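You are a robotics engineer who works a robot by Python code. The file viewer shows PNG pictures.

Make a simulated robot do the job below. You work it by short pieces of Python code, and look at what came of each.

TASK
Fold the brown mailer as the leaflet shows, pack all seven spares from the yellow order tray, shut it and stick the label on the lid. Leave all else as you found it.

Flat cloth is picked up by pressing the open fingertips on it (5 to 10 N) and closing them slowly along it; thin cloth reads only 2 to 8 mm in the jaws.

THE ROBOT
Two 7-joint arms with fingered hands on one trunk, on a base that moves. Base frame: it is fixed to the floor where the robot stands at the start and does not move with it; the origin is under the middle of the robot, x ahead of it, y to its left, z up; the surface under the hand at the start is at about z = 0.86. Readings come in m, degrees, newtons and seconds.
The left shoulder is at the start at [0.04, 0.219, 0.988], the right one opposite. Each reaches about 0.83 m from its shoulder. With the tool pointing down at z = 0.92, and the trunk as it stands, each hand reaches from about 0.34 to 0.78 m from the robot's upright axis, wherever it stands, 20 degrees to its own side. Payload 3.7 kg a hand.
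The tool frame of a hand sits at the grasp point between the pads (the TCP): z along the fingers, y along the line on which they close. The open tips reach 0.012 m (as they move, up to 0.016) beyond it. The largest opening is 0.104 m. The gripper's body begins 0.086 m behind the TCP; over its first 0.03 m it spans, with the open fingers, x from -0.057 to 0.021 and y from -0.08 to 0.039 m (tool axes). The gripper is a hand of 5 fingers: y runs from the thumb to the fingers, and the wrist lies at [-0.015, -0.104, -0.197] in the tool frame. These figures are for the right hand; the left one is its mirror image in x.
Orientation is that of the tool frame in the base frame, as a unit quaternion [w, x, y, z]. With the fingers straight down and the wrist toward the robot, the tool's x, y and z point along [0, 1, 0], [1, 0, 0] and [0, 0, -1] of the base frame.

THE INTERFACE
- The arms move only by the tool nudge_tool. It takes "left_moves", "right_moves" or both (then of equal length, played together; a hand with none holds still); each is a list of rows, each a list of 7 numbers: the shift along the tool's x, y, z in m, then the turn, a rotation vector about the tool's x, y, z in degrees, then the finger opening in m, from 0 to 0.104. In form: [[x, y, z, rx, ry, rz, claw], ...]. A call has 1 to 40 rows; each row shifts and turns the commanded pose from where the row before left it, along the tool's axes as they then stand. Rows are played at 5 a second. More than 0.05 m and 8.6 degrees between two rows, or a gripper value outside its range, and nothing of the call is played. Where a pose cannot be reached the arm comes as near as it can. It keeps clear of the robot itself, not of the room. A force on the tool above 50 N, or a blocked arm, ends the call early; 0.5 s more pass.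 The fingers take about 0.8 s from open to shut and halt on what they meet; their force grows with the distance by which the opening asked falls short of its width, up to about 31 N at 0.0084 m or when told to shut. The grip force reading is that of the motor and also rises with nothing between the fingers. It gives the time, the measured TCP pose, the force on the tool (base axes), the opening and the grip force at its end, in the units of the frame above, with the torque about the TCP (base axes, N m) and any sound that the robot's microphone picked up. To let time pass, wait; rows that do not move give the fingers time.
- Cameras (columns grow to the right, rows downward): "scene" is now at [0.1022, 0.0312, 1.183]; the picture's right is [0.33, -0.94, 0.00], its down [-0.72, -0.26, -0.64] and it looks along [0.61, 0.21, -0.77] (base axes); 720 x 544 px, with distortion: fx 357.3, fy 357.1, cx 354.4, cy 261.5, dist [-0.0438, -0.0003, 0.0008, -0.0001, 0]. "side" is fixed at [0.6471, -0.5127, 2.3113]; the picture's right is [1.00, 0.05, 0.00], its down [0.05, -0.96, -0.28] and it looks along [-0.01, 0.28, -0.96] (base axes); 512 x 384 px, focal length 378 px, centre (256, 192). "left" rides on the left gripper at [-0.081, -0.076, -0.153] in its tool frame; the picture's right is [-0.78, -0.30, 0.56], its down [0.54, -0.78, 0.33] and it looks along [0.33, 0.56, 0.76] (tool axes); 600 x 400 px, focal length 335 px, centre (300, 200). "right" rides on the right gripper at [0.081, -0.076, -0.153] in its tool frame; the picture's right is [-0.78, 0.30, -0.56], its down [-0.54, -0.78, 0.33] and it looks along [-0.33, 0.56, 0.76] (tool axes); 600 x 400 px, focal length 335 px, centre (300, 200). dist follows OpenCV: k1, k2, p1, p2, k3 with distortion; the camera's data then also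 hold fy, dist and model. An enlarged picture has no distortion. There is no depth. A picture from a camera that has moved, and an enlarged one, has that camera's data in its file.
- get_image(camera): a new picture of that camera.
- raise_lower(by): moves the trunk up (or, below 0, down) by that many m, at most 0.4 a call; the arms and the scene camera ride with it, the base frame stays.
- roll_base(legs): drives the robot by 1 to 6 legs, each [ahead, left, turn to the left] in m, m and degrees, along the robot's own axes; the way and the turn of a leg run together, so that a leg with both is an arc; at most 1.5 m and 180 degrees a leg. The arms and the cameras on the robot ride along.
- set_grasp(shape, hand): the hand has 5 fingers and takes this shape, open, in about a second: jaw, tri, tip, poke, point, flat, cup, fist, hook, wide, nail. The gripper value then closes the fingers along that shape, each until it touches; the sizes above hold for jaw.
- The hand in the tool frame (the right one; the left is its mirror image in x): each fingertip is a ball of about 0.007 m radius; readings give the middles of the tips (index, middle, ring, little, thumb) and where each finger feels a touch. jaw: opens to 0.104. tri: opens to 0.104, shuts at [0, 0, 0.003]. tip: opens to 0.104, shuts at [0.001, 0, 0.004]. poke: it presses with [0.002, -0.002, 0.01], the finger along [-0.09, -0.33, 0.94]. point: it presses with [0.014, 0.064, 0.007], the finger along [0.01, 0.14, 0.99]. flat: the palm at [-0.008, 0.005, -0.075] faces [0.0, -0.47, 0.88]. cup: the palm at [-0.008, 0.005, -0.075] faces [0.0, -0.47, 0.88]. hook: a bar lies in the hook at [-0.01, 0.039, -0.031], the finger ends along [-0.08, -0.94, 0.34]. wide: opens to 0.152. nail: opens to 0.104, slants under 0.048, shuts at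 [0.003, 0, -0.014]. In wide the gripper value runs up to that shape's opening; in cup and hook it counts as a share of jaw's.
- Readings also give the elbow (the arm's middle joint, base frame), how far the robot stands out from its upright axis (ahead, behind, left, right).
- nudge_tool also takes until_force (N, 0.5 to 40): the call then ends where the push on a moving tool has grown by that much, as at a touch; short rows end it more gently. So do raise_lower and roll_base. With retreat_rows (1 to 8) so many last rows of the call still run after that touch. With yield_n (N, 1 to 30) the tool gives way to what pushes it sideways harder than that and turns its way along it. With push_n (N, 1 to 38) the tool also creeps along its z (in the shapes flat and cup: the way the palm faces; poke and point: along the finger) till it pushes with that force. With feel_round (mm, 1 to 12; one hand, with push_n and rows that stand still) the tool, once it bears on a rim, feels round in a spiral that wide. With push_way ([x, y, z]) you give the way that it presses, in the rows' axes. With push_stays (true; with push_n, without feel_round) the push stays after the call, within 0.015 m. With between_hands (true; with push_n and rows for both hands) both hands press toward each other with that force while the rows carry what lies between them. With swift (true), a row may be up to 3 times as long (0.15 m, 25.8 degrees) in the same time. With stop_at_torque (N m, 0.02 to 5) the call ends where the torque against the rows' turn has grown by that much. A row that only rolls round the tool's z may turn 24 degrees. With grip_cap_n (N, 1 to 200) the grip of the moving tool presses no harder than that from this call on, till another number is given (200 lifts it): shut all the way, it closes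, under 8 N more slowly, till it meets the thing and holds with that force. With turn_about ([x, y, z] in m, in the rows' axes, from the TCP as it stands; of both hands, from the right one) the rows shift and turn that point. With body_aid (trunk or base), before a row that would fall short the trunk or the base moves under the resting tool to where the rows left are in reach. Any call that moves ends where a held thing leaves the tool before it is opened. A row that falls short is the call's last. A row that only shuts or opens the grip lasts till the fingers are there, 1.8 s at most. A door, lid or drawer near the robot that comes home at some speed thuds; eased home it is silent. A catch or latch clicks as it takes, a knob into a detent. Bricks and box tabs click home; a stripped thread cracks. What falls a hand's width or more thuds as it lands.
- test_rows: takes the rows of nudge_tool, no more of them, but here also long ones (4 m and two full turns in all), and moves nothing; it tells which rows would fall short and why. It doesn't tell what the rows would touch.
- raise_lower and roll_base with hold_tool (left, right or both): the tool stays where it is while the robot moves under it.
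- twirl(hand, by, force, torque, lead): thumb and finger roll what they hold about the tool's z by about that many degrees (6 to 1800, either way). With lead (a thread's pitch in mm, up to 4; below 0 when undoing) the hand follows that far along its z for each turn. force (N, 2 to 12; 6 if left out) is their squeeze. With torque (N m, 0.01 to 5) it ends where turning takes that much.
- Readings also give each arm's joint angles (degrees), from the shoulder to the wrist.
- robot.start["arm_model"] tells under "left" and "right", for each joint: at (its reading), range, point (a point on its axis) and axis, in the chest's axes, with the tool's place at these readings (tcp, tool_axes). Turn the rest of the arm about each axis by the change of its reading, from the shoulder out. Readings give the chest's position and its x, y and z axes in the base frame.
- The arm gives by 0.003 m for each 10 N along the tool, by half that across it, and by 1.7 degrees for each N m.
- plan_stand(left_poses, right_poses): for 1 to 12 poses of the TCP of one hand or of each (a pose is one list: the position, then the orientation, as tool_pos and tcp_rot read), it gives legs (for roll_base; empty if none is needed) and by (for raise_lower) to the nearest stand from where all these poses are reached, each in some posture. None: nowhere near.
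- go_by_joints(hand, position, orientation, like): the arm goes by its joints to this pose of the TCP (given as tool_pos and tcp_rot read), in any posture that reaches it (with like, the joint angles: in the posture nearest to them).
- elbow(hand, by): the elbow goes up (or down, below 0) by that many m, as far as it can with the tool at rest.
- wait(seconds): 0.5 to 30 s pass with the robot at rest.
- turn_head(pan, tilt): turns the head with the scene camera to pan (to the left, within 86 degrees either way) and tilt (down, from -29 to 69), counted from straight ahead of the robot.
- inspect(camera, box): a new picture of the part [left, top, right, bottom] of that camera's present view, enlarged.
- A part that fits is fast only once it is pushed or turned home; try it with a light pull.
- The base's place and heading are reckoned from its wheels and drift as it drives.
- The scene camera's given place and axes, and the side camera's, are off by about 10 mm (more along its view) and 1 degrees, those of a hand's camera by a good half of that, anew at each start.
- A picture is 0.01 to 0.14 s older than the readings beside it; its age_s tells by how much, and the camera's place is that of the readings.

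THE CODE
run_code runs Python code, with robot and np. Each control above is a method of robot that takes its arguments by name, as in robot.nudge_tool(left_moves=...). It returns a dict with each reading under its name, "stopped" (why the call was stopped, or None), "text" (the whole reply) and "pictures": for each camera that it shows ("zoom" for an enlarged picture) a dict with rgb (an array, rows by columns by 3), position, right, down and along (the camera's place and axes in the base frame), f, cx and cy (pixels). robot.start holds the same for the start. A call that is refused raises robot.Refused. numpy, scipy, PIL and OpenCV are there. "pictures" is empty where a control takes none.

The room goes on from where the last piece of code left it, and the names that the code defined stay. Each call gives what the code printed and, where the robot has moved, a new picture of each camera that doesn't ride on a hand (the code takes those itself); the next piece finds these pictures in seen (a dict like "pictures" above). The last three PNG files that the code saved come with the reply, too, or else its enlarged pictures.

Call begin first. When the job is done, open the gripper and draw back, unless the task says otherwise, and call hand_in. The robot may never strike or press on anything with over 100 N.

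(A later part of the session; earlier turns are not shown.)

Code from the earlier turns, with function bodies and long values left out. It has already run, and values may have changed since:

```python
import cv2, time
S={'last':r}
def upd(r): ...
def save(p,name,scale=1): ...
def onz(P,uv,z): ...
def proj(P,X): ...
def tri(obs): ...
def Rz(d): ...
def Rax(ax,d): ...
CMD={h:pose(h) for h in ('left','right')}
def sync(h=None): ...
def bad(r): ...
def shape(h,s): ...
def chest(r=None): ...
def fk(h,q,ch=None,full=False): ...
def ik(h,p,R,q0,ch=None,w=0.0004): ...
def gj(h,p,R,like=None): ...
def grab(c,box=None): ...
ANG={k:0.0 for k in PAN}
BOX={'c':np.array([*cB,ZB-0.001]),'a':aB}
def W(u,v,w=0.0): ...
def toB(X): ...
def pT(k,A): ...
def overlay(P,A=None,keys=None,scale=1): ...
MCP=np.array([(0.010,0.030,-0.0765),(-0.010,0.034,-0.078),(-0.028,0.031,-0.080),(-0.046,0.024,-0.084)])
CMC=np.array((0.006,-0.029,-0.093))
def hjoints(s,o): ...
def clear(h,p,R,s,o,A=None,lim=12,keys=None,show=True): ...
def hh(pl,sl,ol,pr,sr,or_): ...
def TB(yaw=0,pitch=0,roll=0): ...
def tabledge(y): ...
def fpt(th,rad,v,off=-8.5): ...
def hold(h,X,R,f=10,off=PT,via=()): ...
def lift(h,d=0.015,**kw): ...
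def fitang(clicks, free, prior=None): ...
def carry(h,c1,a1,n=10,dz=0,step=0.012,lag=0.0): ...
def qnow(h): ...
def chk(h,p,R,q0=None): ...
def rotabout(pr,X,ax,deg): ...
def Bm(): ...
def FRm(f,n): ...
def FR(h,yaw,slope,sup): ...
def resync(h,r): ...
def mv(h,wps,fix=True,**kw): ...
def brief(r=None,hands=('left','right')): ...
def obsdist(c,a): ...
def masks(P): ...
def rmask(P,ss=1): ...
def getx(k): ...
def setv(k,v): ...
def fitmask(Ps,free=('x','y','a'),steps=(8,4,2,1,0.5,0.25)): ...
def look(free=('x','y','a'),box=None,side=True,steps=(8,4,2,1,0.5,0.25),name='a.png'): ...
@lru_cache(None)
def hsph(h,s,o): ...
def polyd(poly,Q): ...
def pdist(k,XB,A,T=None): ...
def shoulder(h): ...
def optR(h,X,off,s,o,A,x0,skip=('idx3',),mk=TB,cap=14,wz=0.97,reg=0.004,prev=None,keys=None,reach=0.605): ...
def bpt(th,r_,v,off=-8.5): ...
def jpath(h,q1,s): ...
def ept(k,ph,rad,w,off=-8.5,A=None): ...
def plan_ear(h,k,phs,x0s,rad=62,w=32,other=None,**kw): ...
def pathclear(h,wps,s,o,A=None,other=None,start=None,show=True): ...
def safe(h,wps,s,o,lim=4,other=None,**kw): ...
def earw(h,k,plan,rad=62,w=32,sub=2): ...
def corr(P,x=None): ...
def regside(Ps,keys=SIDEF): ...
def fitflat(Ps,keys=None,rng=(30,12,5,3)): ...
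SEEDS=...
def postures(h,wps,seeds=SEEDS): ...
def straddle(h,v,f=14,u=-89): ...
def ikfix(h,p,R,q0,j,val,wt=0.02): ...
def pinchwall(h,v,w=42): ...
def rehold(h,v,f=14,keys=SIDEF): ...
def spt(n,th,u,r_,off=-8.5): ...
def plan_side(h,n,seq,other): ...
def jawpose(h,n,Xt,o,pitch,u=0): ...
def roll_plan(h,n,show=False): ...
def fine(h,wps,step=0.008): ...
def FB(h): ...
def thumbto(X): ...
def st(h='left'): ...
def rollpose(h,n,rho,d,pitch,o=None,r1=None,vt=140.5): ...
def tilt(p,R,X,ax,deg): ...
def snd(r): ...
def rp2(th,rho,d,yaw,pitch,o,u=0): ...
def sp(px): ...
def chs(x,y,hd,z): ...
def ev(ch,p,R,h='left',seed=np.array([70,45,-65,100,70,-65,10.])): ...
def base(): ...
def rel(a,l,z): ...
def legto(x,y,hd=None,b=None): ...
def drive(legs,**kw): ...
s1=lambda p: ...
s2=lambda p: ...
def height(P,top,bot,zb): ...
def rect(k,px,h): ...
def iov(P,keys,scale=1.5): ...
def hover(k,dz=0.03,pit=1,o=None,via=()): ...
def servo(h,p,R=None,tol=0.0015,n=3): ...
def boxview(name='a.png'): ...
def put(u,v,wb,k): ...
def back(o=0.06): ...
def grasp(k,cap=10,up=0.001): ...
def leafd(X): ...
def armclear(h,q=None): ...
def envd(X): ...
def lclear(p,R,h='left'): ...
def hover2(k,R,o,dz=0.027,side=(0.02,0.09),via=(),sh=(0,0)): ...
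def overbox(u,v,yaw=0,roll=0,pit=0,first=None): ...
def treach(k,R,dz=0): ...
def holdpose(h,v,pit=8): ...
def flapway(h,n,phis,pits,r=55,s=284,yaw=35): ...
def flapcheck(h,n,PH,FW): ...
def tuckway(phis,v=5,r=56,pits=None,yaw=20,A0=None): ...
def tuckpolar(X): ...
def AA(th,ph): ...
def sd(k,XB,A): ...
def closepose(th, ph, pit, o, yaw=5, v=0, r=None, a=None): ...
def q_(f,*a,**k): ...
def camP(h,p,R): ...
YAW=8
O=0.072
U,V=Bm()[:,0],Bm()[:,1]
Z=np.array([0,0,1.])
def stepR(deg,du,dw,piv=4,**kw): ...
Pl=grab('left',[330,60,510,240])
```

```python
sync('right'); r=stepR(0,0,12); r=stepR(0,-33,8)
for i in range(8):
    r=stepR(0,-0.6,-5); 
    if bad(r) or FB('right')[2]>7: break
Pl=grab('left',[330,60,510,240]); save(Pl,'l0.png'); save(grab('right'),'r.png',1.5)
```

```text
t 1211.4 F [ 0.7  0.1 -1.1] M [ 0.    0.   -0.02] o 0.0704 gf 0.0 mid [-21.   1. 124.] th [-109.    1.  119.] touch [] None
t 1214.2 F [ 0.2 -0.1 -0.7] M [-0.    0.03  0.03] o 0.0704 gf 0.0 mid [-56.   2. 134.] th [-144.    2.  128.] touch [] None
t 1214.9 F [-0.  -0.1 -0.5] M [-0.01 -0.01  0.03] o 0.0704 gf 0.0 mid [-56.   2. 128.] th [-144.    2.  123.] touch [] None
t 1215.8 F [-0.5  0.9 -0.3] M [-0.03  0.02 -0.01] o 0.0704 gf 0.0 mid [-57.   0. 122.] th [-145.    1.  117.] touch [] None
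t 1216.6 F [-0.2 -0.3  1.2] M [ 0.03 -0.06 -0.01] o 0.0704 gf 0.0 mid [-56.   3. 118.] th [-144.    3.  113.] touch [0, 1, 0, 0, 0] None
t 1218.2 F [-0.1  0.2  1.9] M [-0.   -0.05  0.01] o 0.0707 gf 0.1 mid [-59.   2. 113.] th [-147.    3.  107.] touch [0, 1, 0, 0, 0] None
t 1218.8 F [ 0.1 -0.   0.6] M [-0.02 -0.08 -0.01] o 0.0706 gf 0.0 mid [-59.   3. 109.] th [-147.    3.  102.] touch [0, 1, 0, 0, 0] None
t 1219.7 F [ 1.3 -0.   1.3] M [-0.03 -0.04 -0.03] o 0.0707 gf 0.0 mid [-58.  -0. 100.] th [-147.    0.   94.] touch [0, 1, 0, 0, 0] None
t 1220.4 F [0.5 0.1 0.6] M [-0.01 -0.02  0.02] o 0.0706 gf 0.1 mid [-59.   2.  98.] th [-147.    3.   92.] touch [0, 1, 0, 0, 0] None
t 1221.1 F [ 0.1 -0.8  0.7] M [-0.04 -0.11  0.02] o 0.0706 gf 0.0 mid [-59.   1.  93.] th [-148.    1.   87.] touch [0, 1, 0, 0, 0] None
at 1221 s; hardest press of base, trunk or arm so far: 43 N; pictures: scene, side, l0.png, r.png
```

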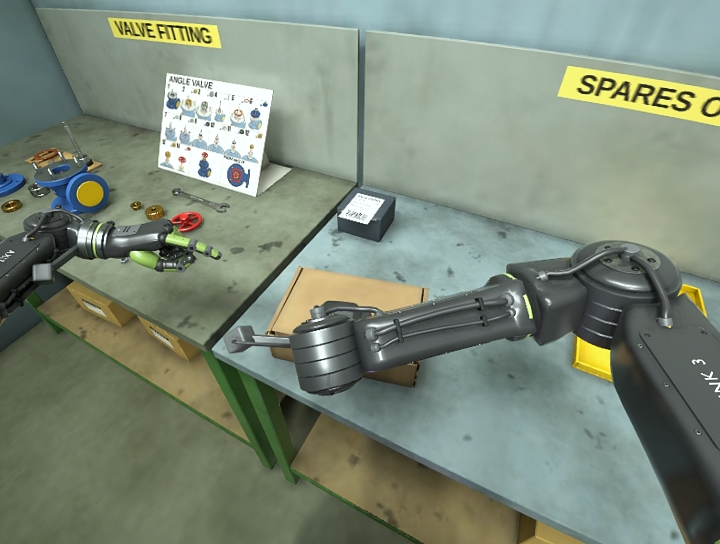

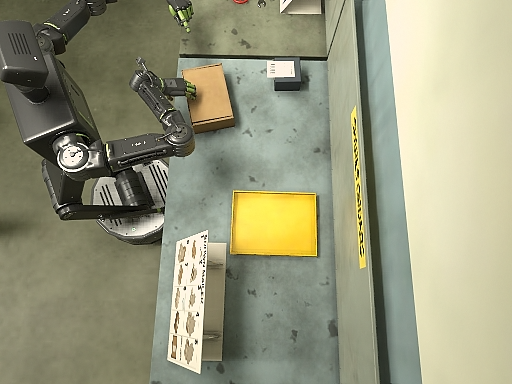

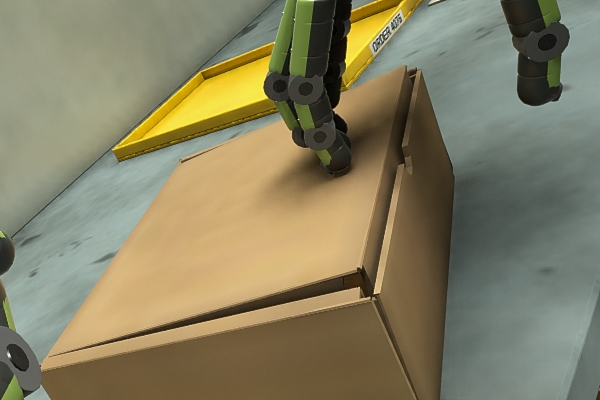

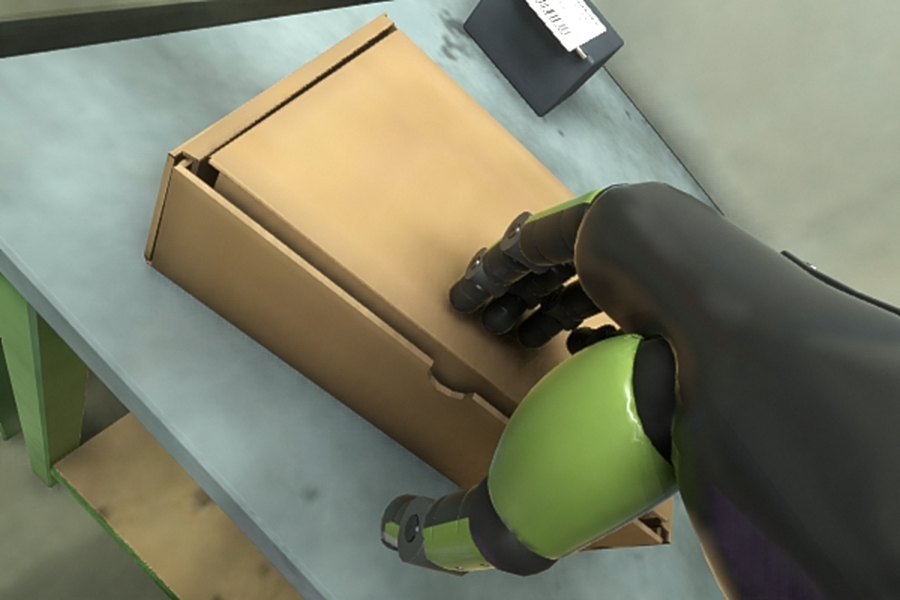

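```python
for i in range(7):
    r=stepR(0,0,-2.5,hold=2)
    if bad(r) or FB('right')[2]>5: break
Pl=grab('left',[330,60,510,240]); save(Pl,'l0.png'); save(grab('right'),'r.png',1.5)
```

```text
t 1221.8 F [-1.  -0.3  0.5] M [ 0.01 -0.04 -0.02] o 0.0705 gf 0.1 mid [-59.   2.  90.] th [-148.    2.   84.] touch [0, 1, 0, 0, 0] None
t 1222.5 F [0.2 0.5 0. ] M [-0.07 -0.03 -0.03] o 0.0704 gf 0.1 mid [-60.   1.  88.] th [-149.    2.   82.] touch [] None
t 1223.2 F [-0.9  0.   1.7] M [-0.01 -0.07  0.  ] o 0.0704 gf 0.0 mid [-59.   1.  84.] th [-147.    1.   79.] touch [0, 1, 0, 0, 0] None
t 1223.9 F [-1.2  0.4  2.2] M [-0.05 -0.07  0.  ] o 0.0707 gf 0.1 mid [-61.   1.  82.] th [-149.    1.   77.] touch [0, 1, 0, 0, 0] None
t 1224.6 F [-0.6  0.8  4.9] M [-0.07 -0.23 -0.01] o 0.0706 gf 0.1 mid [-58.   0.  82.] th [-147.    2.   76.] touch [0, 1, 0, 0, 0] None
t 1225.5 F [-0.7 -1.1  8.8] M [-0.04 -0.38 -0.03] o 0.0705 gf 0.0 mid [-58.   3.  82.] th [-146.    3.   73.] touch [0, 1, 0, 0, 0] None
at 1226 s; hardest press of base, trunk or arm so far: 43 N; pictures: scene, side, l0.png, r.png
```

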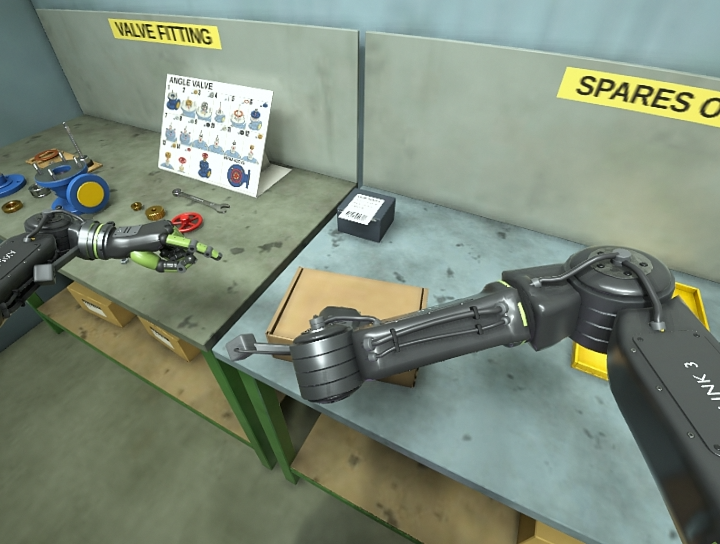

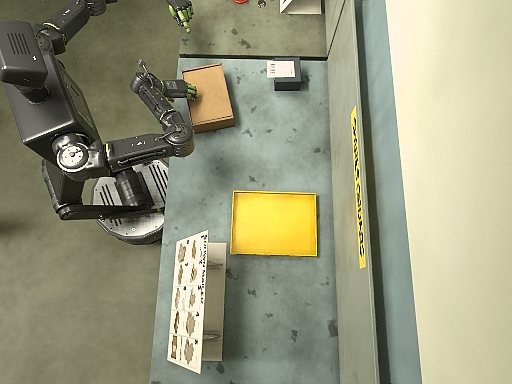

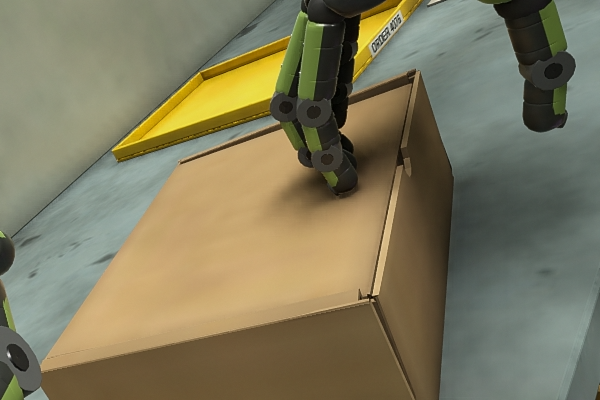

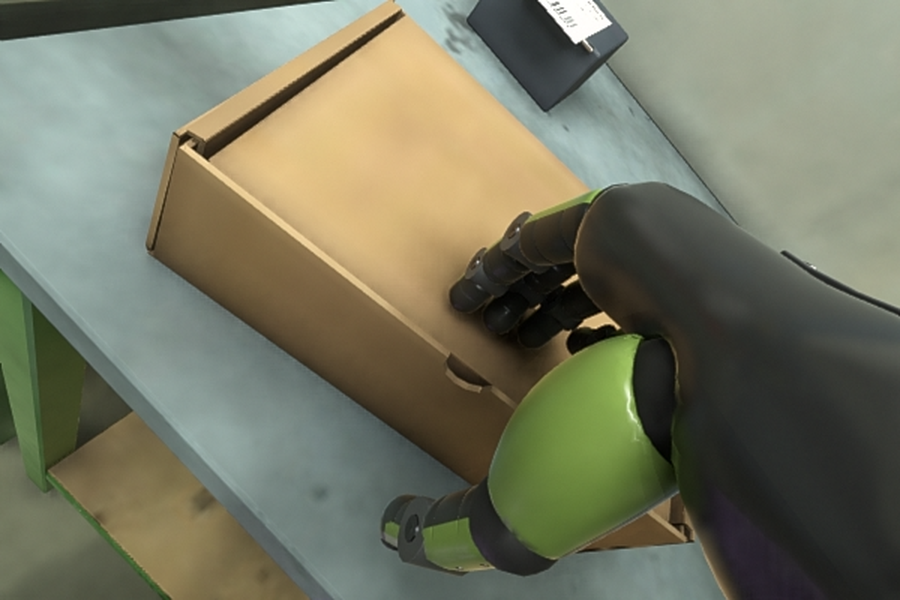

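```python
r=stepR(0,0,1.5,hold=2); r=upd(robot.wait(seconds=10)); snd(r); st('right')
r=stepR(0,0,12)
mv('right',[(CMD['right'][0]+Z*0.06,None)],quiet=True)
Pl=grab('left',[330,60,510,240]); save(Pl,'l0.png'); 
wp=[(W(-20,-230,240),TB(15,0))]
safe('right',wp,'jaw',0.072,lim=10)
r=upd(robot.wait(seconds=3))
ANG.update(back=88,lid=92,tuck=88,front=89)
look(('x','y','a'),side=False); print(BOX)
Pl=grab('left',[330,60,510,240]); save(Pl,'l1.png')
```

```text
t 1226.2 F [-1.5 -1.2  6.9] M [-0.08 -0.32 -0.04] o 0.0704 gf 0.1 mid [-59.   3.  82.] th [-147.    3.   76.] touch [0, 1, 0, 0, 0] None
t 1236.2 F [-1.2 -0.9  7. ] M [-0.04 -0.29 -0.08] o 0.0706 gf 0.0 mid [-59.   2.  82.] th [-147.    3.   76.] touch [0, 1, 0, 0, 0] None
t 1237.4 F [-0.1 -0.2 -0.8] M [ 0.03 -0.01  0.03] o 0.071 gf 0.1 mid [-60.   2.  91.] th [-148.    2.   86.] touch [] None
path [(21, 'lid', 'mid3')]
t 1240.1 stopped: None
  right [0.4693, 0.0654, 1.102] y [0.87 0.49 0.01] z [ 0.    0.01 -1.  ] F [-0.7, 0.4, -0.5] open 0.0707 gf 0.1 J [97.3, 60.4, -82.3, 123.2, 68.2, -81.2, 61.6] el [0.3688, -0.2917, 1.2453]
   armclear [(314, 109)]
{'x': 429.8, 'y': 294.0, 'a': 14.5}
{'c': array([0.4298, 0.294 , 0.8627]), 'a': 14.49999999999998, 'T': array([[1., 0., 0.],
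       [0., 1., 0.],
       [0., 0., 1.]])}
at 1243 s; hardest press of base, trunk or arm so far: 43 N; pictures: scene, side, l0.png, a.png, l1.png
```

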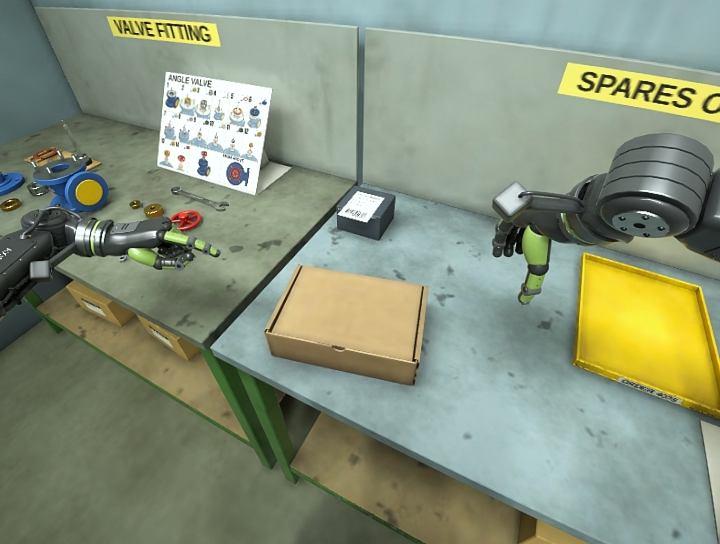

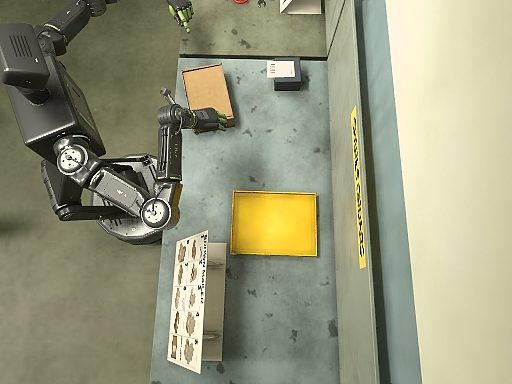

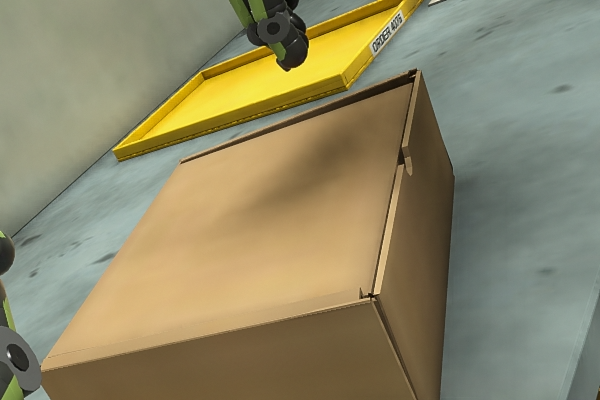

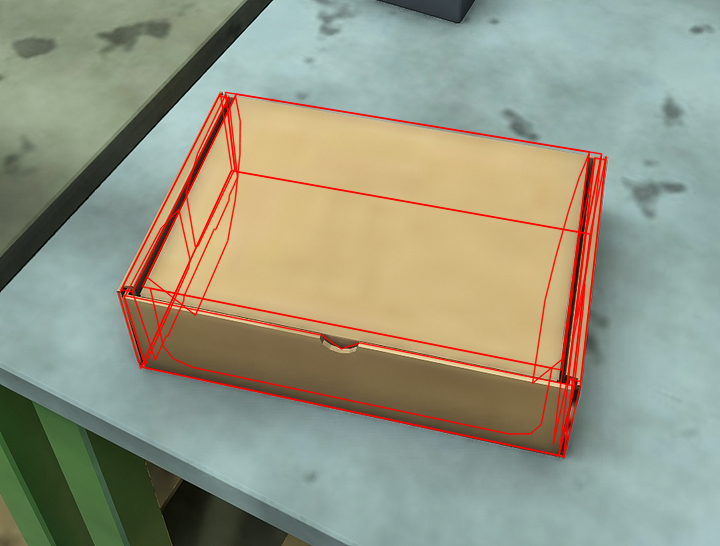

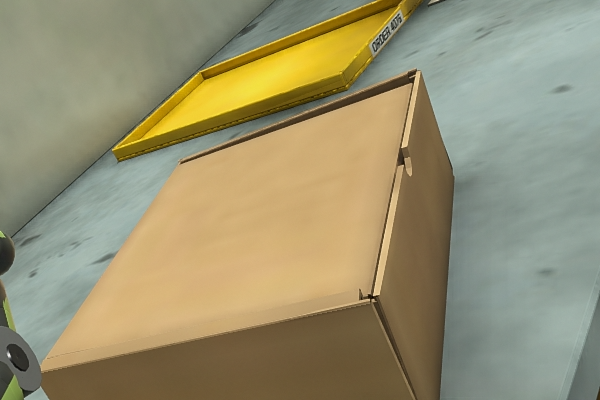

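```python
Ps=grab('scene',[320,175,410,250]); save(Ps,'a.png')
Pd=grab('side',[255,45,315,100]); save(Pd,'b.png')
import os; print(sorted([f for f in os.listdir('.') if f.endswith('png')]))
S['Ps_lab']=Ps; S['Pd_lab']=Pd
```

```text
['a.png', 'b.png', 'c.png', 'full.png', 'h1.png', 'h2.png', 'l.png', 'l0.png', 'l1.png', 'lz.png', 'n.png', 'o.png', 'o1.png', 'o2.png', 'ov.png', 'ov1.png', 'ov2.png', 'r.png', 's.png', 's_a.png', 't.png', 'z.png', 'z2.png']
at 1243 s; hardest press of base, trunk or arm so far: 43 N; pictures: a.png, b.png
```

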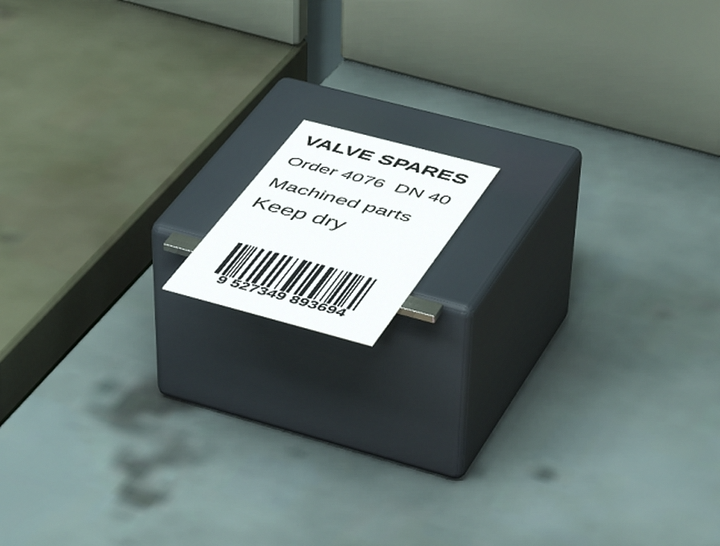

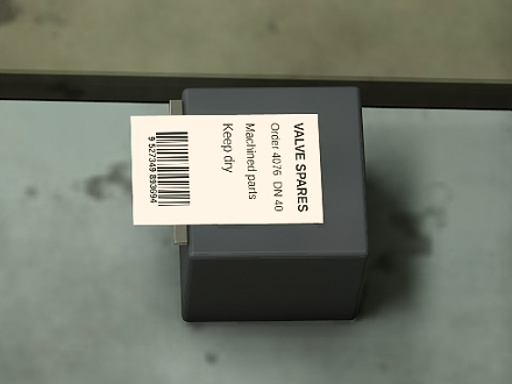

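```python
cs=[(162.5,288.5),(372.5,346),(499.5,168),(303,120.5)]  # front-left, front-right, back-right, back-left
cd=[(131,115.5),(133.5,224.5),(323,223),(317.5,114)]
LC=[]
for a,b in zip(cs,cd):
    X,e=tri([(Ps,np.array([a])),(Pd,np.array([b]))]); LC.append(X); print(X.round(4),e)
LC=np.array(LC); print('sides',np.linalg.norm(np.roll(LC,-1,0)-LC,axis=1).round(4))
for nm,a,b in (('barR',(436,314),(175,243)),('barL',(163,243),(169,100))):
    print(nm,*tri([(Ps,np.array([a])),(Pd,np.array([b]))]))
r=upd(robot.turn_head(pan=-65,tilt=35)); save(grab('scene'),'a.png')
```

```text
[0.6752 0.4611 0.9356] [0.0004, 0.0004]
[0.6789 0.3846 0.9357] [0.0004, 0.0004]
[0.794  0.3907 0.9357] [0.0003, 0.0003]
[0.7899 0.4673 0.9354] [0.0004, 0.0004]
sides [0.0766 0.1152 0.0767 0.1149]
barR [0.7045 0.3734 0.9354] [0.0001, 0.0001]
barL [0.6983 0.4737 0.9355] [0.0001, 0.0001]
at 1245 s; hardest press of base, trunk or arm so far: 43 N; pictures: scene, side, a.png
```

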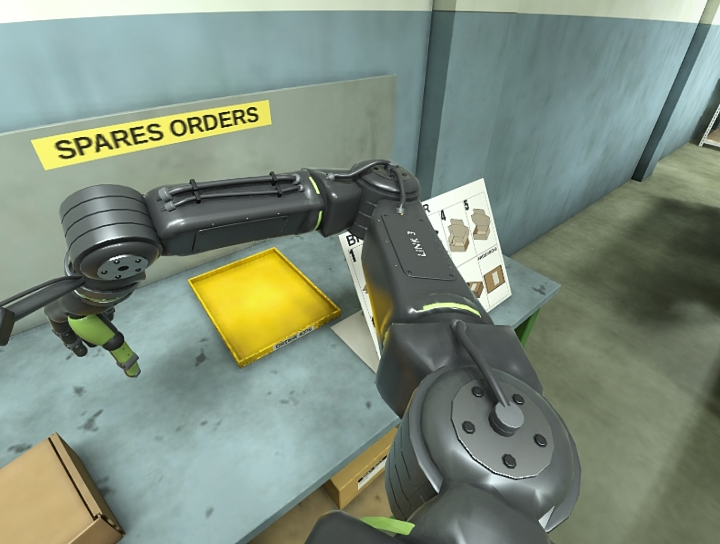

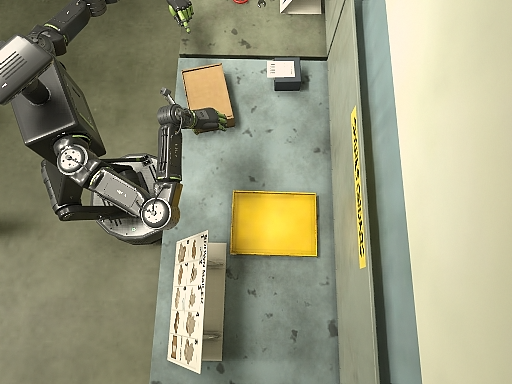

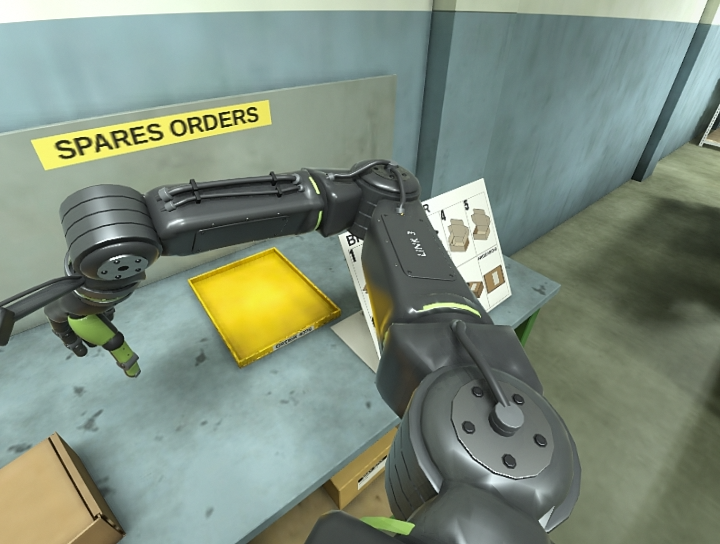

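```python
r=upd(robot.turn_head(pan=0,tilt=42))
print(MCP,CMC); print(robot.start['arm_model']['left']['range']); print(SEEDS)
for s in ('tip','jaw'):
  for o in (0.03,0.0): print(s,o,(hjoints(s,o)*1000).round(0).tolist())
```

```text
[[ 0.01    0.03   -0.0765]
 [-0.01    0.034  -0.078 ]
 [-0.028   0.031  -0.08  ]
 [-0.046   0.024  -0.084 ]] [ 0.006 -0.029 -0.093]
[[-66.0, 170.0], [-23.0, 147.0], [-147.0, 147.0], [2.0, 144.0], [-164.0, 164.0], [-115.0, 115.0], [-172.0, 172.0]]
[[80, 45, -75, 100, 80, -65, 10], [80, 45, -75, 100, -100, 65, -150], [45, 60, -55, 80, -35, 70, 80], [45, 60, -55, 80, 130, -70, -80], [20, 50, -50, 110, 60, 40, -40], [20, 50, -70, 110, -100, -50, 120]]
tip 0.03 [[[4.0, 34.0, -33.0], [2.0, 28.0, -9.0], [1.0, 22.0, 4.0]], [[-10.0, 32.0, -31.0], [-10.0, 3.0, -31.0], [-9.0, -4.0, -47.0]], [[-27.0, 29.0, -36.0], [-26.0, 2.0, -38.0], [-25.0, -7.0, -55.0]], [[-43.0, 22.0, -48.0], [-40.0, 0.0, -47.0], [-37.0, -8.0, -62.0]], [[4.0, -39.0, -51.0], [2.0, -35.0, -17.0], [0.0, -23.0, 3.0]]]
tip 0.0 [[[4.0, 24.0, -31.0], [2.0, 15.0, -8.0], [1.0, 7.0, 4.0]], [[-10.0, 32.0, -31.0], [-10.0, 3.0, -31.0], [-9.0, -4.0, -47.0]], [[-27.0, 29.0, -36.0], [-26.0, 2.0, -38.0], [-25.0, -7.0, -55.0]], [[-43.0, 22.0, -48.0], [-40.0, 0.0, -47.0], [-37.0, -8.0, -62.0]], [[4.0, -30.0, -48.0], [2.0, -20.0, -16.0], [0.0, -8.0, 3.0]]]
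jaw 0.03 [[[8.0, 25.0, -31.0], [7.0, 23.0, -8.0], [6.0, 22.0, 4.0]], [[-11.0, 42.0, -33.0], [-11.0, 34.0, -9.0], [-11.0, 22.0, 4.0]], [[-28.0, 34.0, -36.0], [-27.0, 28.0, -12.0], [-27.0, 23.0, 0.0]], [[-44.0, 27.0, -48.0], [-43.0, 25.0, -27.0], [-42.0, 24.0, -14.0]], [[4.0, -32.0, -47.0], [2.0, -28.0, -16.0], [0.0, -23.0, 3.0]]]
jaw 0.0 [[[8.0, 18.0, -30.0], [7.0, 11.0, -7.0], [6.0, 7.0, 4.0]], [[-11.0, 34.0, -30.0], [-11.0, 21.0, -6.0], [-11.0, 7.0, 4.0]], [[-28.0, 26.0, -34.0], [-27.0, 16.0, -11.0], [-27.0, 8.0, 0.0]], [[-44.0, 20.0, -46.0], [-43.0, 14.0, -25.0], [-42.0, 10.0, -12.0]], [[4.0, -28.0, -46.0], [2.0, -17.0, -16.0], [0.0, -8.0, 3.0]]]
at 1247 s; hardest press of base, trunk or arm so far: 43 N; pictures: scene, side
```

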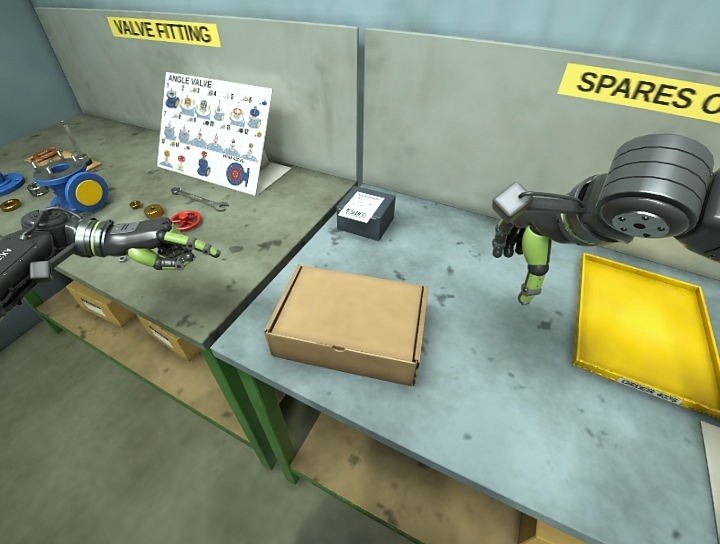

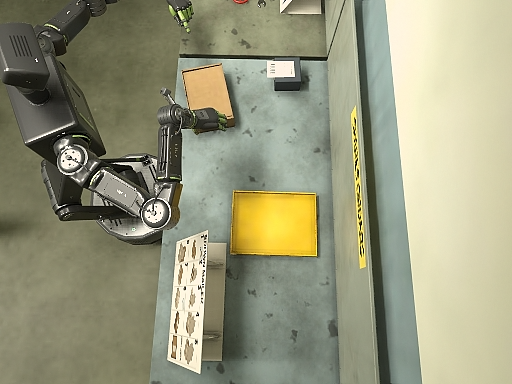

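```python
def RL(psi,al,roll=0):
    R=Rz(psi)@Rax([0,1,0],al)@np.array([[0,0,1],[-1,0,0],[0,-1,0.]])
    return R@Rax([0,0,1],roll)
def chestAt(x,y,hd,dz=0):
    c,C=chest(); b=base(); Q=Rz(hd-b[2]); return (np.array([x,y,0])+Q@(c-[b[0],b[1],0])+[0,0,dz],Q@C)
def armc(h,q,ch):
    pts=fk(h,q,ch,True)[2]
    X=np.r_[np.linspace(pts[1],pts[3],8),np.linspace(pts[3],pts[5],14)]; rad=np.r_[np.full(8,0.06),np.linspace(0.062,0.047,14)]
    d=np.hypot(np.maximum(0,0.268-X[:,0]),np.maximum(0,X[:,2]-0.861))-rad
    XB=toB(X); db=np.linalg.norm(np.maximum(0,np.abs(XB-[0,0,40])-[88,135,41]),axis=1)/1000-rad
    return round(d.min()*1000),round(db.min()*1000),round((leafd(X)-rad).min()*1000),pts[3].round(2)
print(RL(0,0).round(2), chest()[0])
pick=(np.array([0.685,0.423,0.9356]),RL(3,0)); place=(W(-48,-20,118),RL(14.5,22))
seeds=SEEDS+[[30,20,-10,90,0,0,0],[30,20,-10,90,90,30,-90],[30,20,-10,90,-90,-30,90],[60,30,-40,80,-130,-30,0],[60,30,-40,80,50,30,-170]]
for st_ in ((-0.05,0.10,5,0),(-0.05,0.16,0,0),(-0.05,0.16,0,-0.05)):
    ch=chestAt(*st_); print(st_); outs=[]
    for s0 in seeds:
        q,e,m=ik('left',*pick,np.array(s0,float),ch)
        if e>0.02 or any(np.abs(q-o).max()<25 for o in outs): continue
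        outs.append(q); q2=q
        for t in np.linspace(0,1,6)[1:]:
            q2,e2,m2=ik('left',pick[0]*(1-t)+place[0]*t+[0,0,0.06*np.sin(np.pi*t)],RL(3+11.5*t,22*t),q2,ch)
        print('  ',q.round(0),round(m),armc('left',q,ch),'->',q2.round(0),round(e2,3),round(m2),armc('left',q2,ch))
```

```text
[[ 0.  0.  1.]
 [-1.  0.  0.]
 [ 0. -1.  0.]] [-0.0383  0.0454  1.2212]
(-0.05, 0.1, 5, 0)
   [  72.   31.  -93.   58.   37.  -30. -121.] 51 (132, 49, 661, array([0.23, 0.49, 1.14])) -> [  92.   32. -107.  127.   51.  -86.  -70.] 0.0 17 (244, 185, 520, array([0.24, 0.5 , 1.23]))
   [  70.   31.  -88.   58. -144.   31.   55.] 20 (132, 49, 661, array([0.22, 0.49, 1.13])) -> [  93.   31. -109.  127. -128.   85.  111.] 0.0 17 (244, 185, 520, array([0.24, 0.49, 1.23]))
(-0.05, 0.16, 0, 0)
   [  68.   34.  -87.   67.   27.  -40. -113.] 57 (132, 49, 661, array([0.25, 0.54, 1.12])) -> [  97.   23. -111.  125.   56.  -86.  -58.] 0.0 19 (244, 185, 520, array([0.29, 0.49, 1.25]))
   [  70.   34.  -91.   67. -152.   39.   69.] 12 (132, 49, 661, array([0.25, 0.54, 1.13])) -> [  97.   23. -111.  125. -124.   86.  122.] 0.0 19 (244, 185, 520, array([0.29, 0.49, 1.25]))
(-0.05, 0.16, 0, -0.05)
   [  74.   37.  -87.   73.   33.  -44. -116.] 56 (132, 49, 661, array([0.25, 0.55, 1.1 ])) -> [ 106.   23. -110.  127.   66.  -85.  -60.] 0.0 17 (244, 185, 520, array([0.28, 0.49, 1.25]))
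   [  76.   37.  -92.   73. -146.   43.   67.] 18 (132, 49, 661, array([0.25, 0.55, 1.11])) -> [ 106.   23. -110.  127. -114.   85.  120.] 0.0 17 (244, 185, 520, array([0.28, 0.49, 1.25]))
at 1247 s; hardest press of base, trunk or arm so far: 43 N; pictures: none, as the robot has not moved
```

```python
sync(); mv('left',[(CMD['left'][0]+[-0.04,-0.02,0.12],None)],quiet=True)
tgt=np.array([-0.06,0.14,3.0]); b=base(); print(b)
d=Rz(-b[2])@[tgt[0]-b[0],tgt[1]-b[1],0]
ok=True
for x,y,hd in [(b[0]+(tgt[0]-b[0])*t,b[1]+(tgt[1]-b[1])*t,b[2]) for t in (0.5,1)]+[(tgt[0],tgt[1],b[2]+(tgt[2]-b[2])*t) for t in (0.33,0.66,1)]:
    ch=chestAt(x,y,hd); o=[armc(h,qnow(h),ch)[:3] for h in ('left','right')]; print(round(hd),o,[fk(h,qnow(h),ch)[0].round(2) for h in ('left','right')]); ok&=min(min(a) for a in o)>50
if ok:
    drive([[float(d[0]),float(d[1]),0.0],[0,0,float(tgt[2]-b[2])]])
    upd(robot.turn_head(pan=18,tilt=42))
    look(('x','y','a'),side=False); print(BOX)
```

```text
resync left 2.9 0.3
[-0.039  0.043 27.4  ]
27 [(323, 414, 782), (315, 321, 128)] [array([0.28, 0.58, 1.12]), array([0.46, 0.11, 1.1 ])]
27 [(326, 447, 824), (316, 310, 158)] [array([0.27, 0.63, 1.12]), array([0.45, 0.16, 1.1 ])]
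19 [(310, 400, 812), (320, 324, 174)] [array([0.33, 0.58, 1.12]), array([0.45, 0.09, 1.1 ])]
11 [(299, 351, 797), (324, 346, 215)] [array([0.39, 0.52, 1.12]), array([0.43, 0.02, 1.1 ])]
3 [(289, 304, 779), (333, 375, 255)] [array([0.44, 0.45, 1.12]), array([ 0.41, -0.05,  1.1 ])]
base [-0.0601  0.1402  3.7   ] None 43 N
{'x': 430.0, 'y': 292.8, 'a': 14.4}
{'c': array([0.43  , 0.2928, 0.8627]), 'a': 14.39999999999998, 'T': array([[1., 0., 0.],
       [0., 1., 0.],
       [0., 0., 1.]])}
at 1252 s; hardest press of base, trunk or arm so far: 43 N; pictures: scene, side, a.png
```

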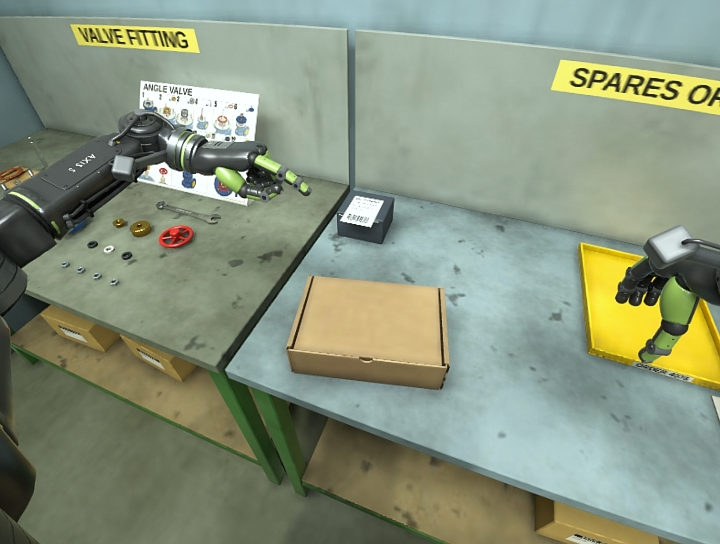

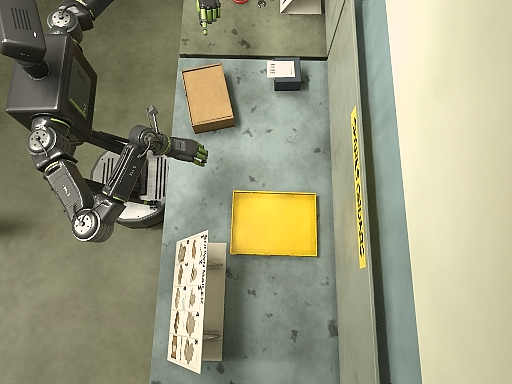

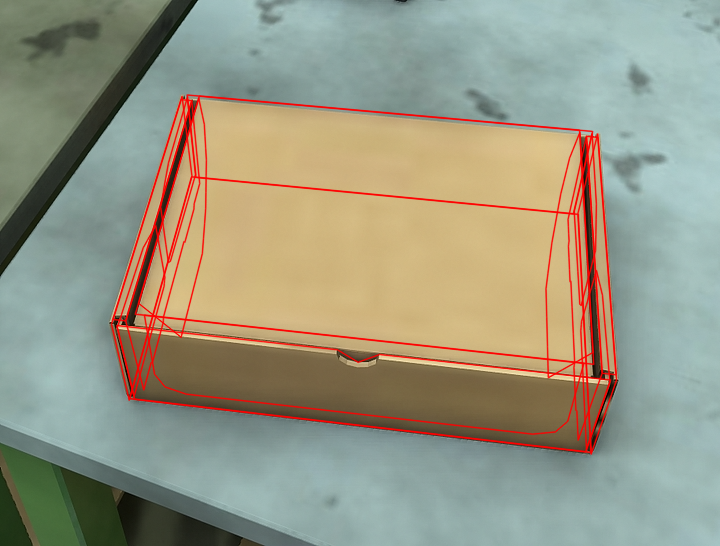

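```python
shape('left','tip'); sync('left'); mv('left',[(None,None,0.03)],quiet=True,hold=2)
p=np.array([0.57,0.42,1.10]); R=RL(3,0)
q,e,m=ik('left',p,R,np.array([72,31,-93,80,37,-40,-115.])); print(q.round(0),e,m,qnow('left').round(0))
if jpath('left',q,('tip',0.03))>50: gj('left',p,R,q)
upd(robot.turn_head(pan=-45,tilt=32)); P=grab('scene'); save(P,'a.png'); save(grab('left'),'l.png',1.5)
```

```text
[  85.   50.  -86.  104.   40.  -61. -115.] 4.0454539686853213e-05 40.47179798308005 [ 79.  60. -72.  65. -26.  80. 107.]
joint path: env 145 arm 287 box 113
t 1260.8 stopped: None
  left [0.5705, 0.4206, 1.1001] y [ 0.  0. -1.] z [1.   0.06 0.  ] F [0.2, -0.9, 0.0] open 0.0282 gf 0.1 J [83.7, 50.4, -84.7, 103.9, 40.0, -62.2, -115.5] el [0.1671, 0.6044, 1.2008]
   armclear [(287, 669)]
at 1263 s; hardest press of base, trunk or arm so far: 43 N; pictures: scene, side, a.png, l.png
```

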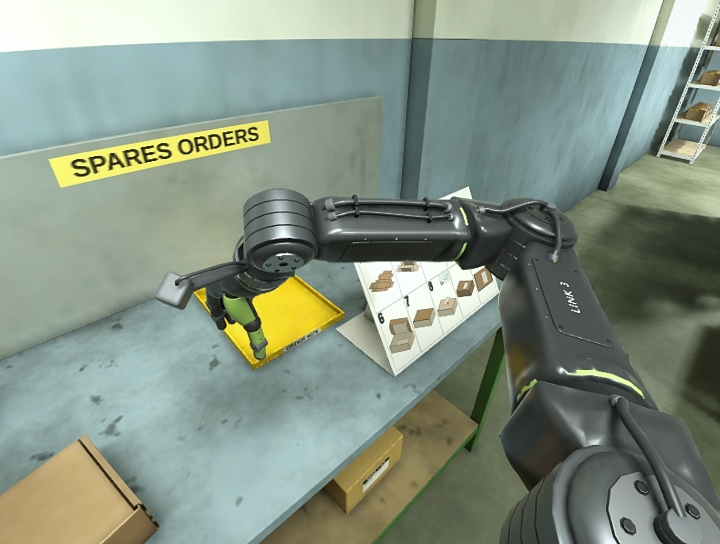

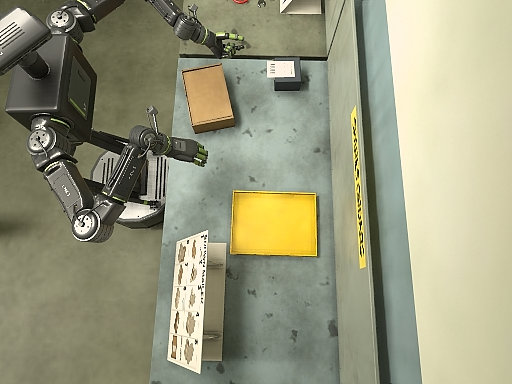

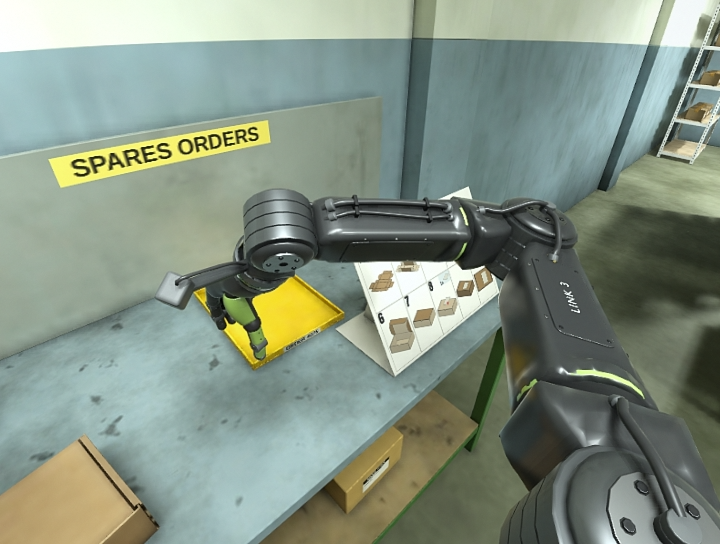

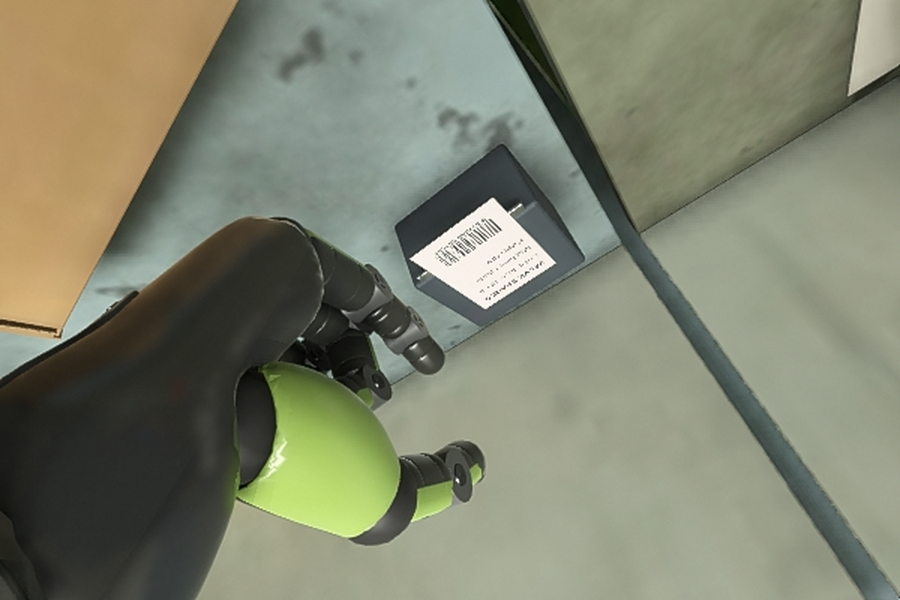

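```python
Pz=grab('scene',[410,255,510,335]); save(Pz,'a.png')
upd(robot.turn_head(pan=18,tilt=42))
def mark(P,X,scale=1.5,col=(255,0,0)):
    im=cv2.resize(np.ascontiguousarray(P['rgb']),None,fx=scale,fy=scale,interpolation=cv2.INTER_CUBIC)
    uv=(proj(P,X)+0.5)*scale-0.5; cv2.polylines(im,[np.round(uv*16).astype(np.int32)],True,col,1,cv2.LINE_AA,4); return im
def whitequad(P,guess,pad=14):
    g=proj(P,guess); im=np.ascontiguousarray(P['rgb']).astype(np.float32).min(axis=2)
    m=np.zeros(im.shape,np.uint8); cv2.fillPoly(m,[np.round(g).astype(np.int32)],1); m=cv2.dilate(m,np.ones((2*pad+1,)*2,np.uint8))
    hi=np.percentile(im[m>0],90); b=((im>hi*0.8)&(m>0)).astype(np.uint8)
    cs,_=cv2.findContours(b,cv2.RETR_EXTERNAL,cv2.CHAIN_APPROX_NONE); c=max(cs,key=cv2.contourArea)[:,0].astype(float)
    q=g+(c.mean(0)-g.mean(0))
    for it in range(4):
        Ls=[]; D=np.array([[abs(np.cross(np.r_[q[(i+1)%4]-q[i],0],np.c_[c-q[i],np.zeros(len(c))])[:,2])/np.linalg.norm(q[(i+1)%4]-q[i])] for i in range(4)])[:,0]
        for i in range(4):
            pts=c[(D.argmin(0)==i)&(D[i]<(12 if it<2 else 2.5))]; vx,vy,x0,y0=cv2.fitLine(pts.astype(np.float32),cv2.DIST_HUBER,0,0.01,0.01).ravel(); Ls.append(np.cross([x0,y0,1],[x0+vx,y0+vy,1]))
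        q=np.array([(lambda z:z[:2]/z[2])(np.cross(Ls[i-1],Ls[i])) for i in range(4)])
    return q
def zoomon(c,X,pad=15):
    P0=grab(c); uv=proj(P0,X); H_,W_=P0['rgb'].shape[:2]
    return grab(c,[max(0,uv[:,0].min()-pad),max(0,uv[:,1].min()-pad),min(W_,uv[:,0].max()+pad),min(H_,uv[:,1].max()+pad)])
def pnp(P,q,w=0.0767,l=0.115):
    obj=np.array([[0,w/2,0],[0,-w/2,0],[l,-w/2,0],[l,w/2,0]]); K=np.array([[P['f'],0,P['cx']],[0,P['f'],P['cy']],[0,0,1.]])
    ok,rv,tv=cv2.solvePnP(obj,q.astype(np.float64),K,None,flags=cv2.SOLVEPNP_SQPNP); rv,tv=cv2.solvePnPRefineLM(obj,q.astype(np.float64),K,None,rv,tv)
    C=np.array([P['right'],P['down'],P['along']]).T; X=np.array(P['position'])+(obj@cv2.Rodrigues(rv)[0].T+tv.T)@C.T
    return X,np.abs(proj(P,X)-q).max()
P1=zoomon('left',LC); q1=whitequad(P1,LC,25); print(pnp(P1,q1)); print(onz(P1,q1,0.9356).round(4))
mv('left',[(np.array([0.645,0.421,1.02]),None),(np.array([0.65,0.421,0.965]),None)],step=0.025)
P2=zoomon('left',LC); q2=whitequad(P2,LC,25); print(pnp(P2,q2)); print(onz(P2,q2,0.9356).round(4))
for a,b in zip(q1,q2): X,e=tri([(P1,a[None]),(P2,b[None])]); print(X.round(4),e)
save(mark(P2,LC),'l.png'); save(mark(grab('left'),LC),'l0.png')
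```

```text
(array([[0.6725, 0.4595, 0.9335],
       [0.6765, 0.383 , 0.9335],
       [0.7914, 0.389 , 0.9339],
       [0.7873, 0.4656, 0.934 ]]), np.float64(0.1783981513212325))
[[0.6702 0.4599 0.9356]
 [0.6742 0.3839 0.9356]
 [0.7887 0.3898 0.9356]
 [0.7849 0.4658 0.9356]]
t 1266.3 stopped: None
  left [0.6502, 0.4188, 0.9663] y [-0.  0. -1.] z [ 1.    0.06 -0.  ] F [-0.5, -0.2, 0.5] open 0.0282 gf 0.0 J [71.3, 36.1, -87.4, 74.6, 29.6, -43.0, -114.8] el [0.2065, 0.5457, 1.1369]
   armclear [(164, 654)]
(array([[0.672 , 0.4583, 0.9357],
       [0.676 , 0.3817, 0.9357],
       [0.7908, 0.3876, 0.9362],
       [0.7869, 0.4642, 0.9362]]), np.float64(0.25815430401030426))
[[0.6722 0.4583 0.9356]
 [0.6762 0.3815 0.9356]
 [0.7923 0.3871 0.9356]
 [0.7887 0.464  0.9356]]
[0.6658 0.46   0.9394] [0.0005, 0.0005]
[0.6699 0.3855 0.9393] [0.0002, 0.0002]
[0.7827 0.391  0.9391] [0.0005, 0.0005]
[0.7795 0.4656 0.9389] [0.0006, 0.0006]
at 1266 s; hardest press of base, trunk or arm so far: 43 N; pictures: scene, side, a.png, l.png, l0.png
```

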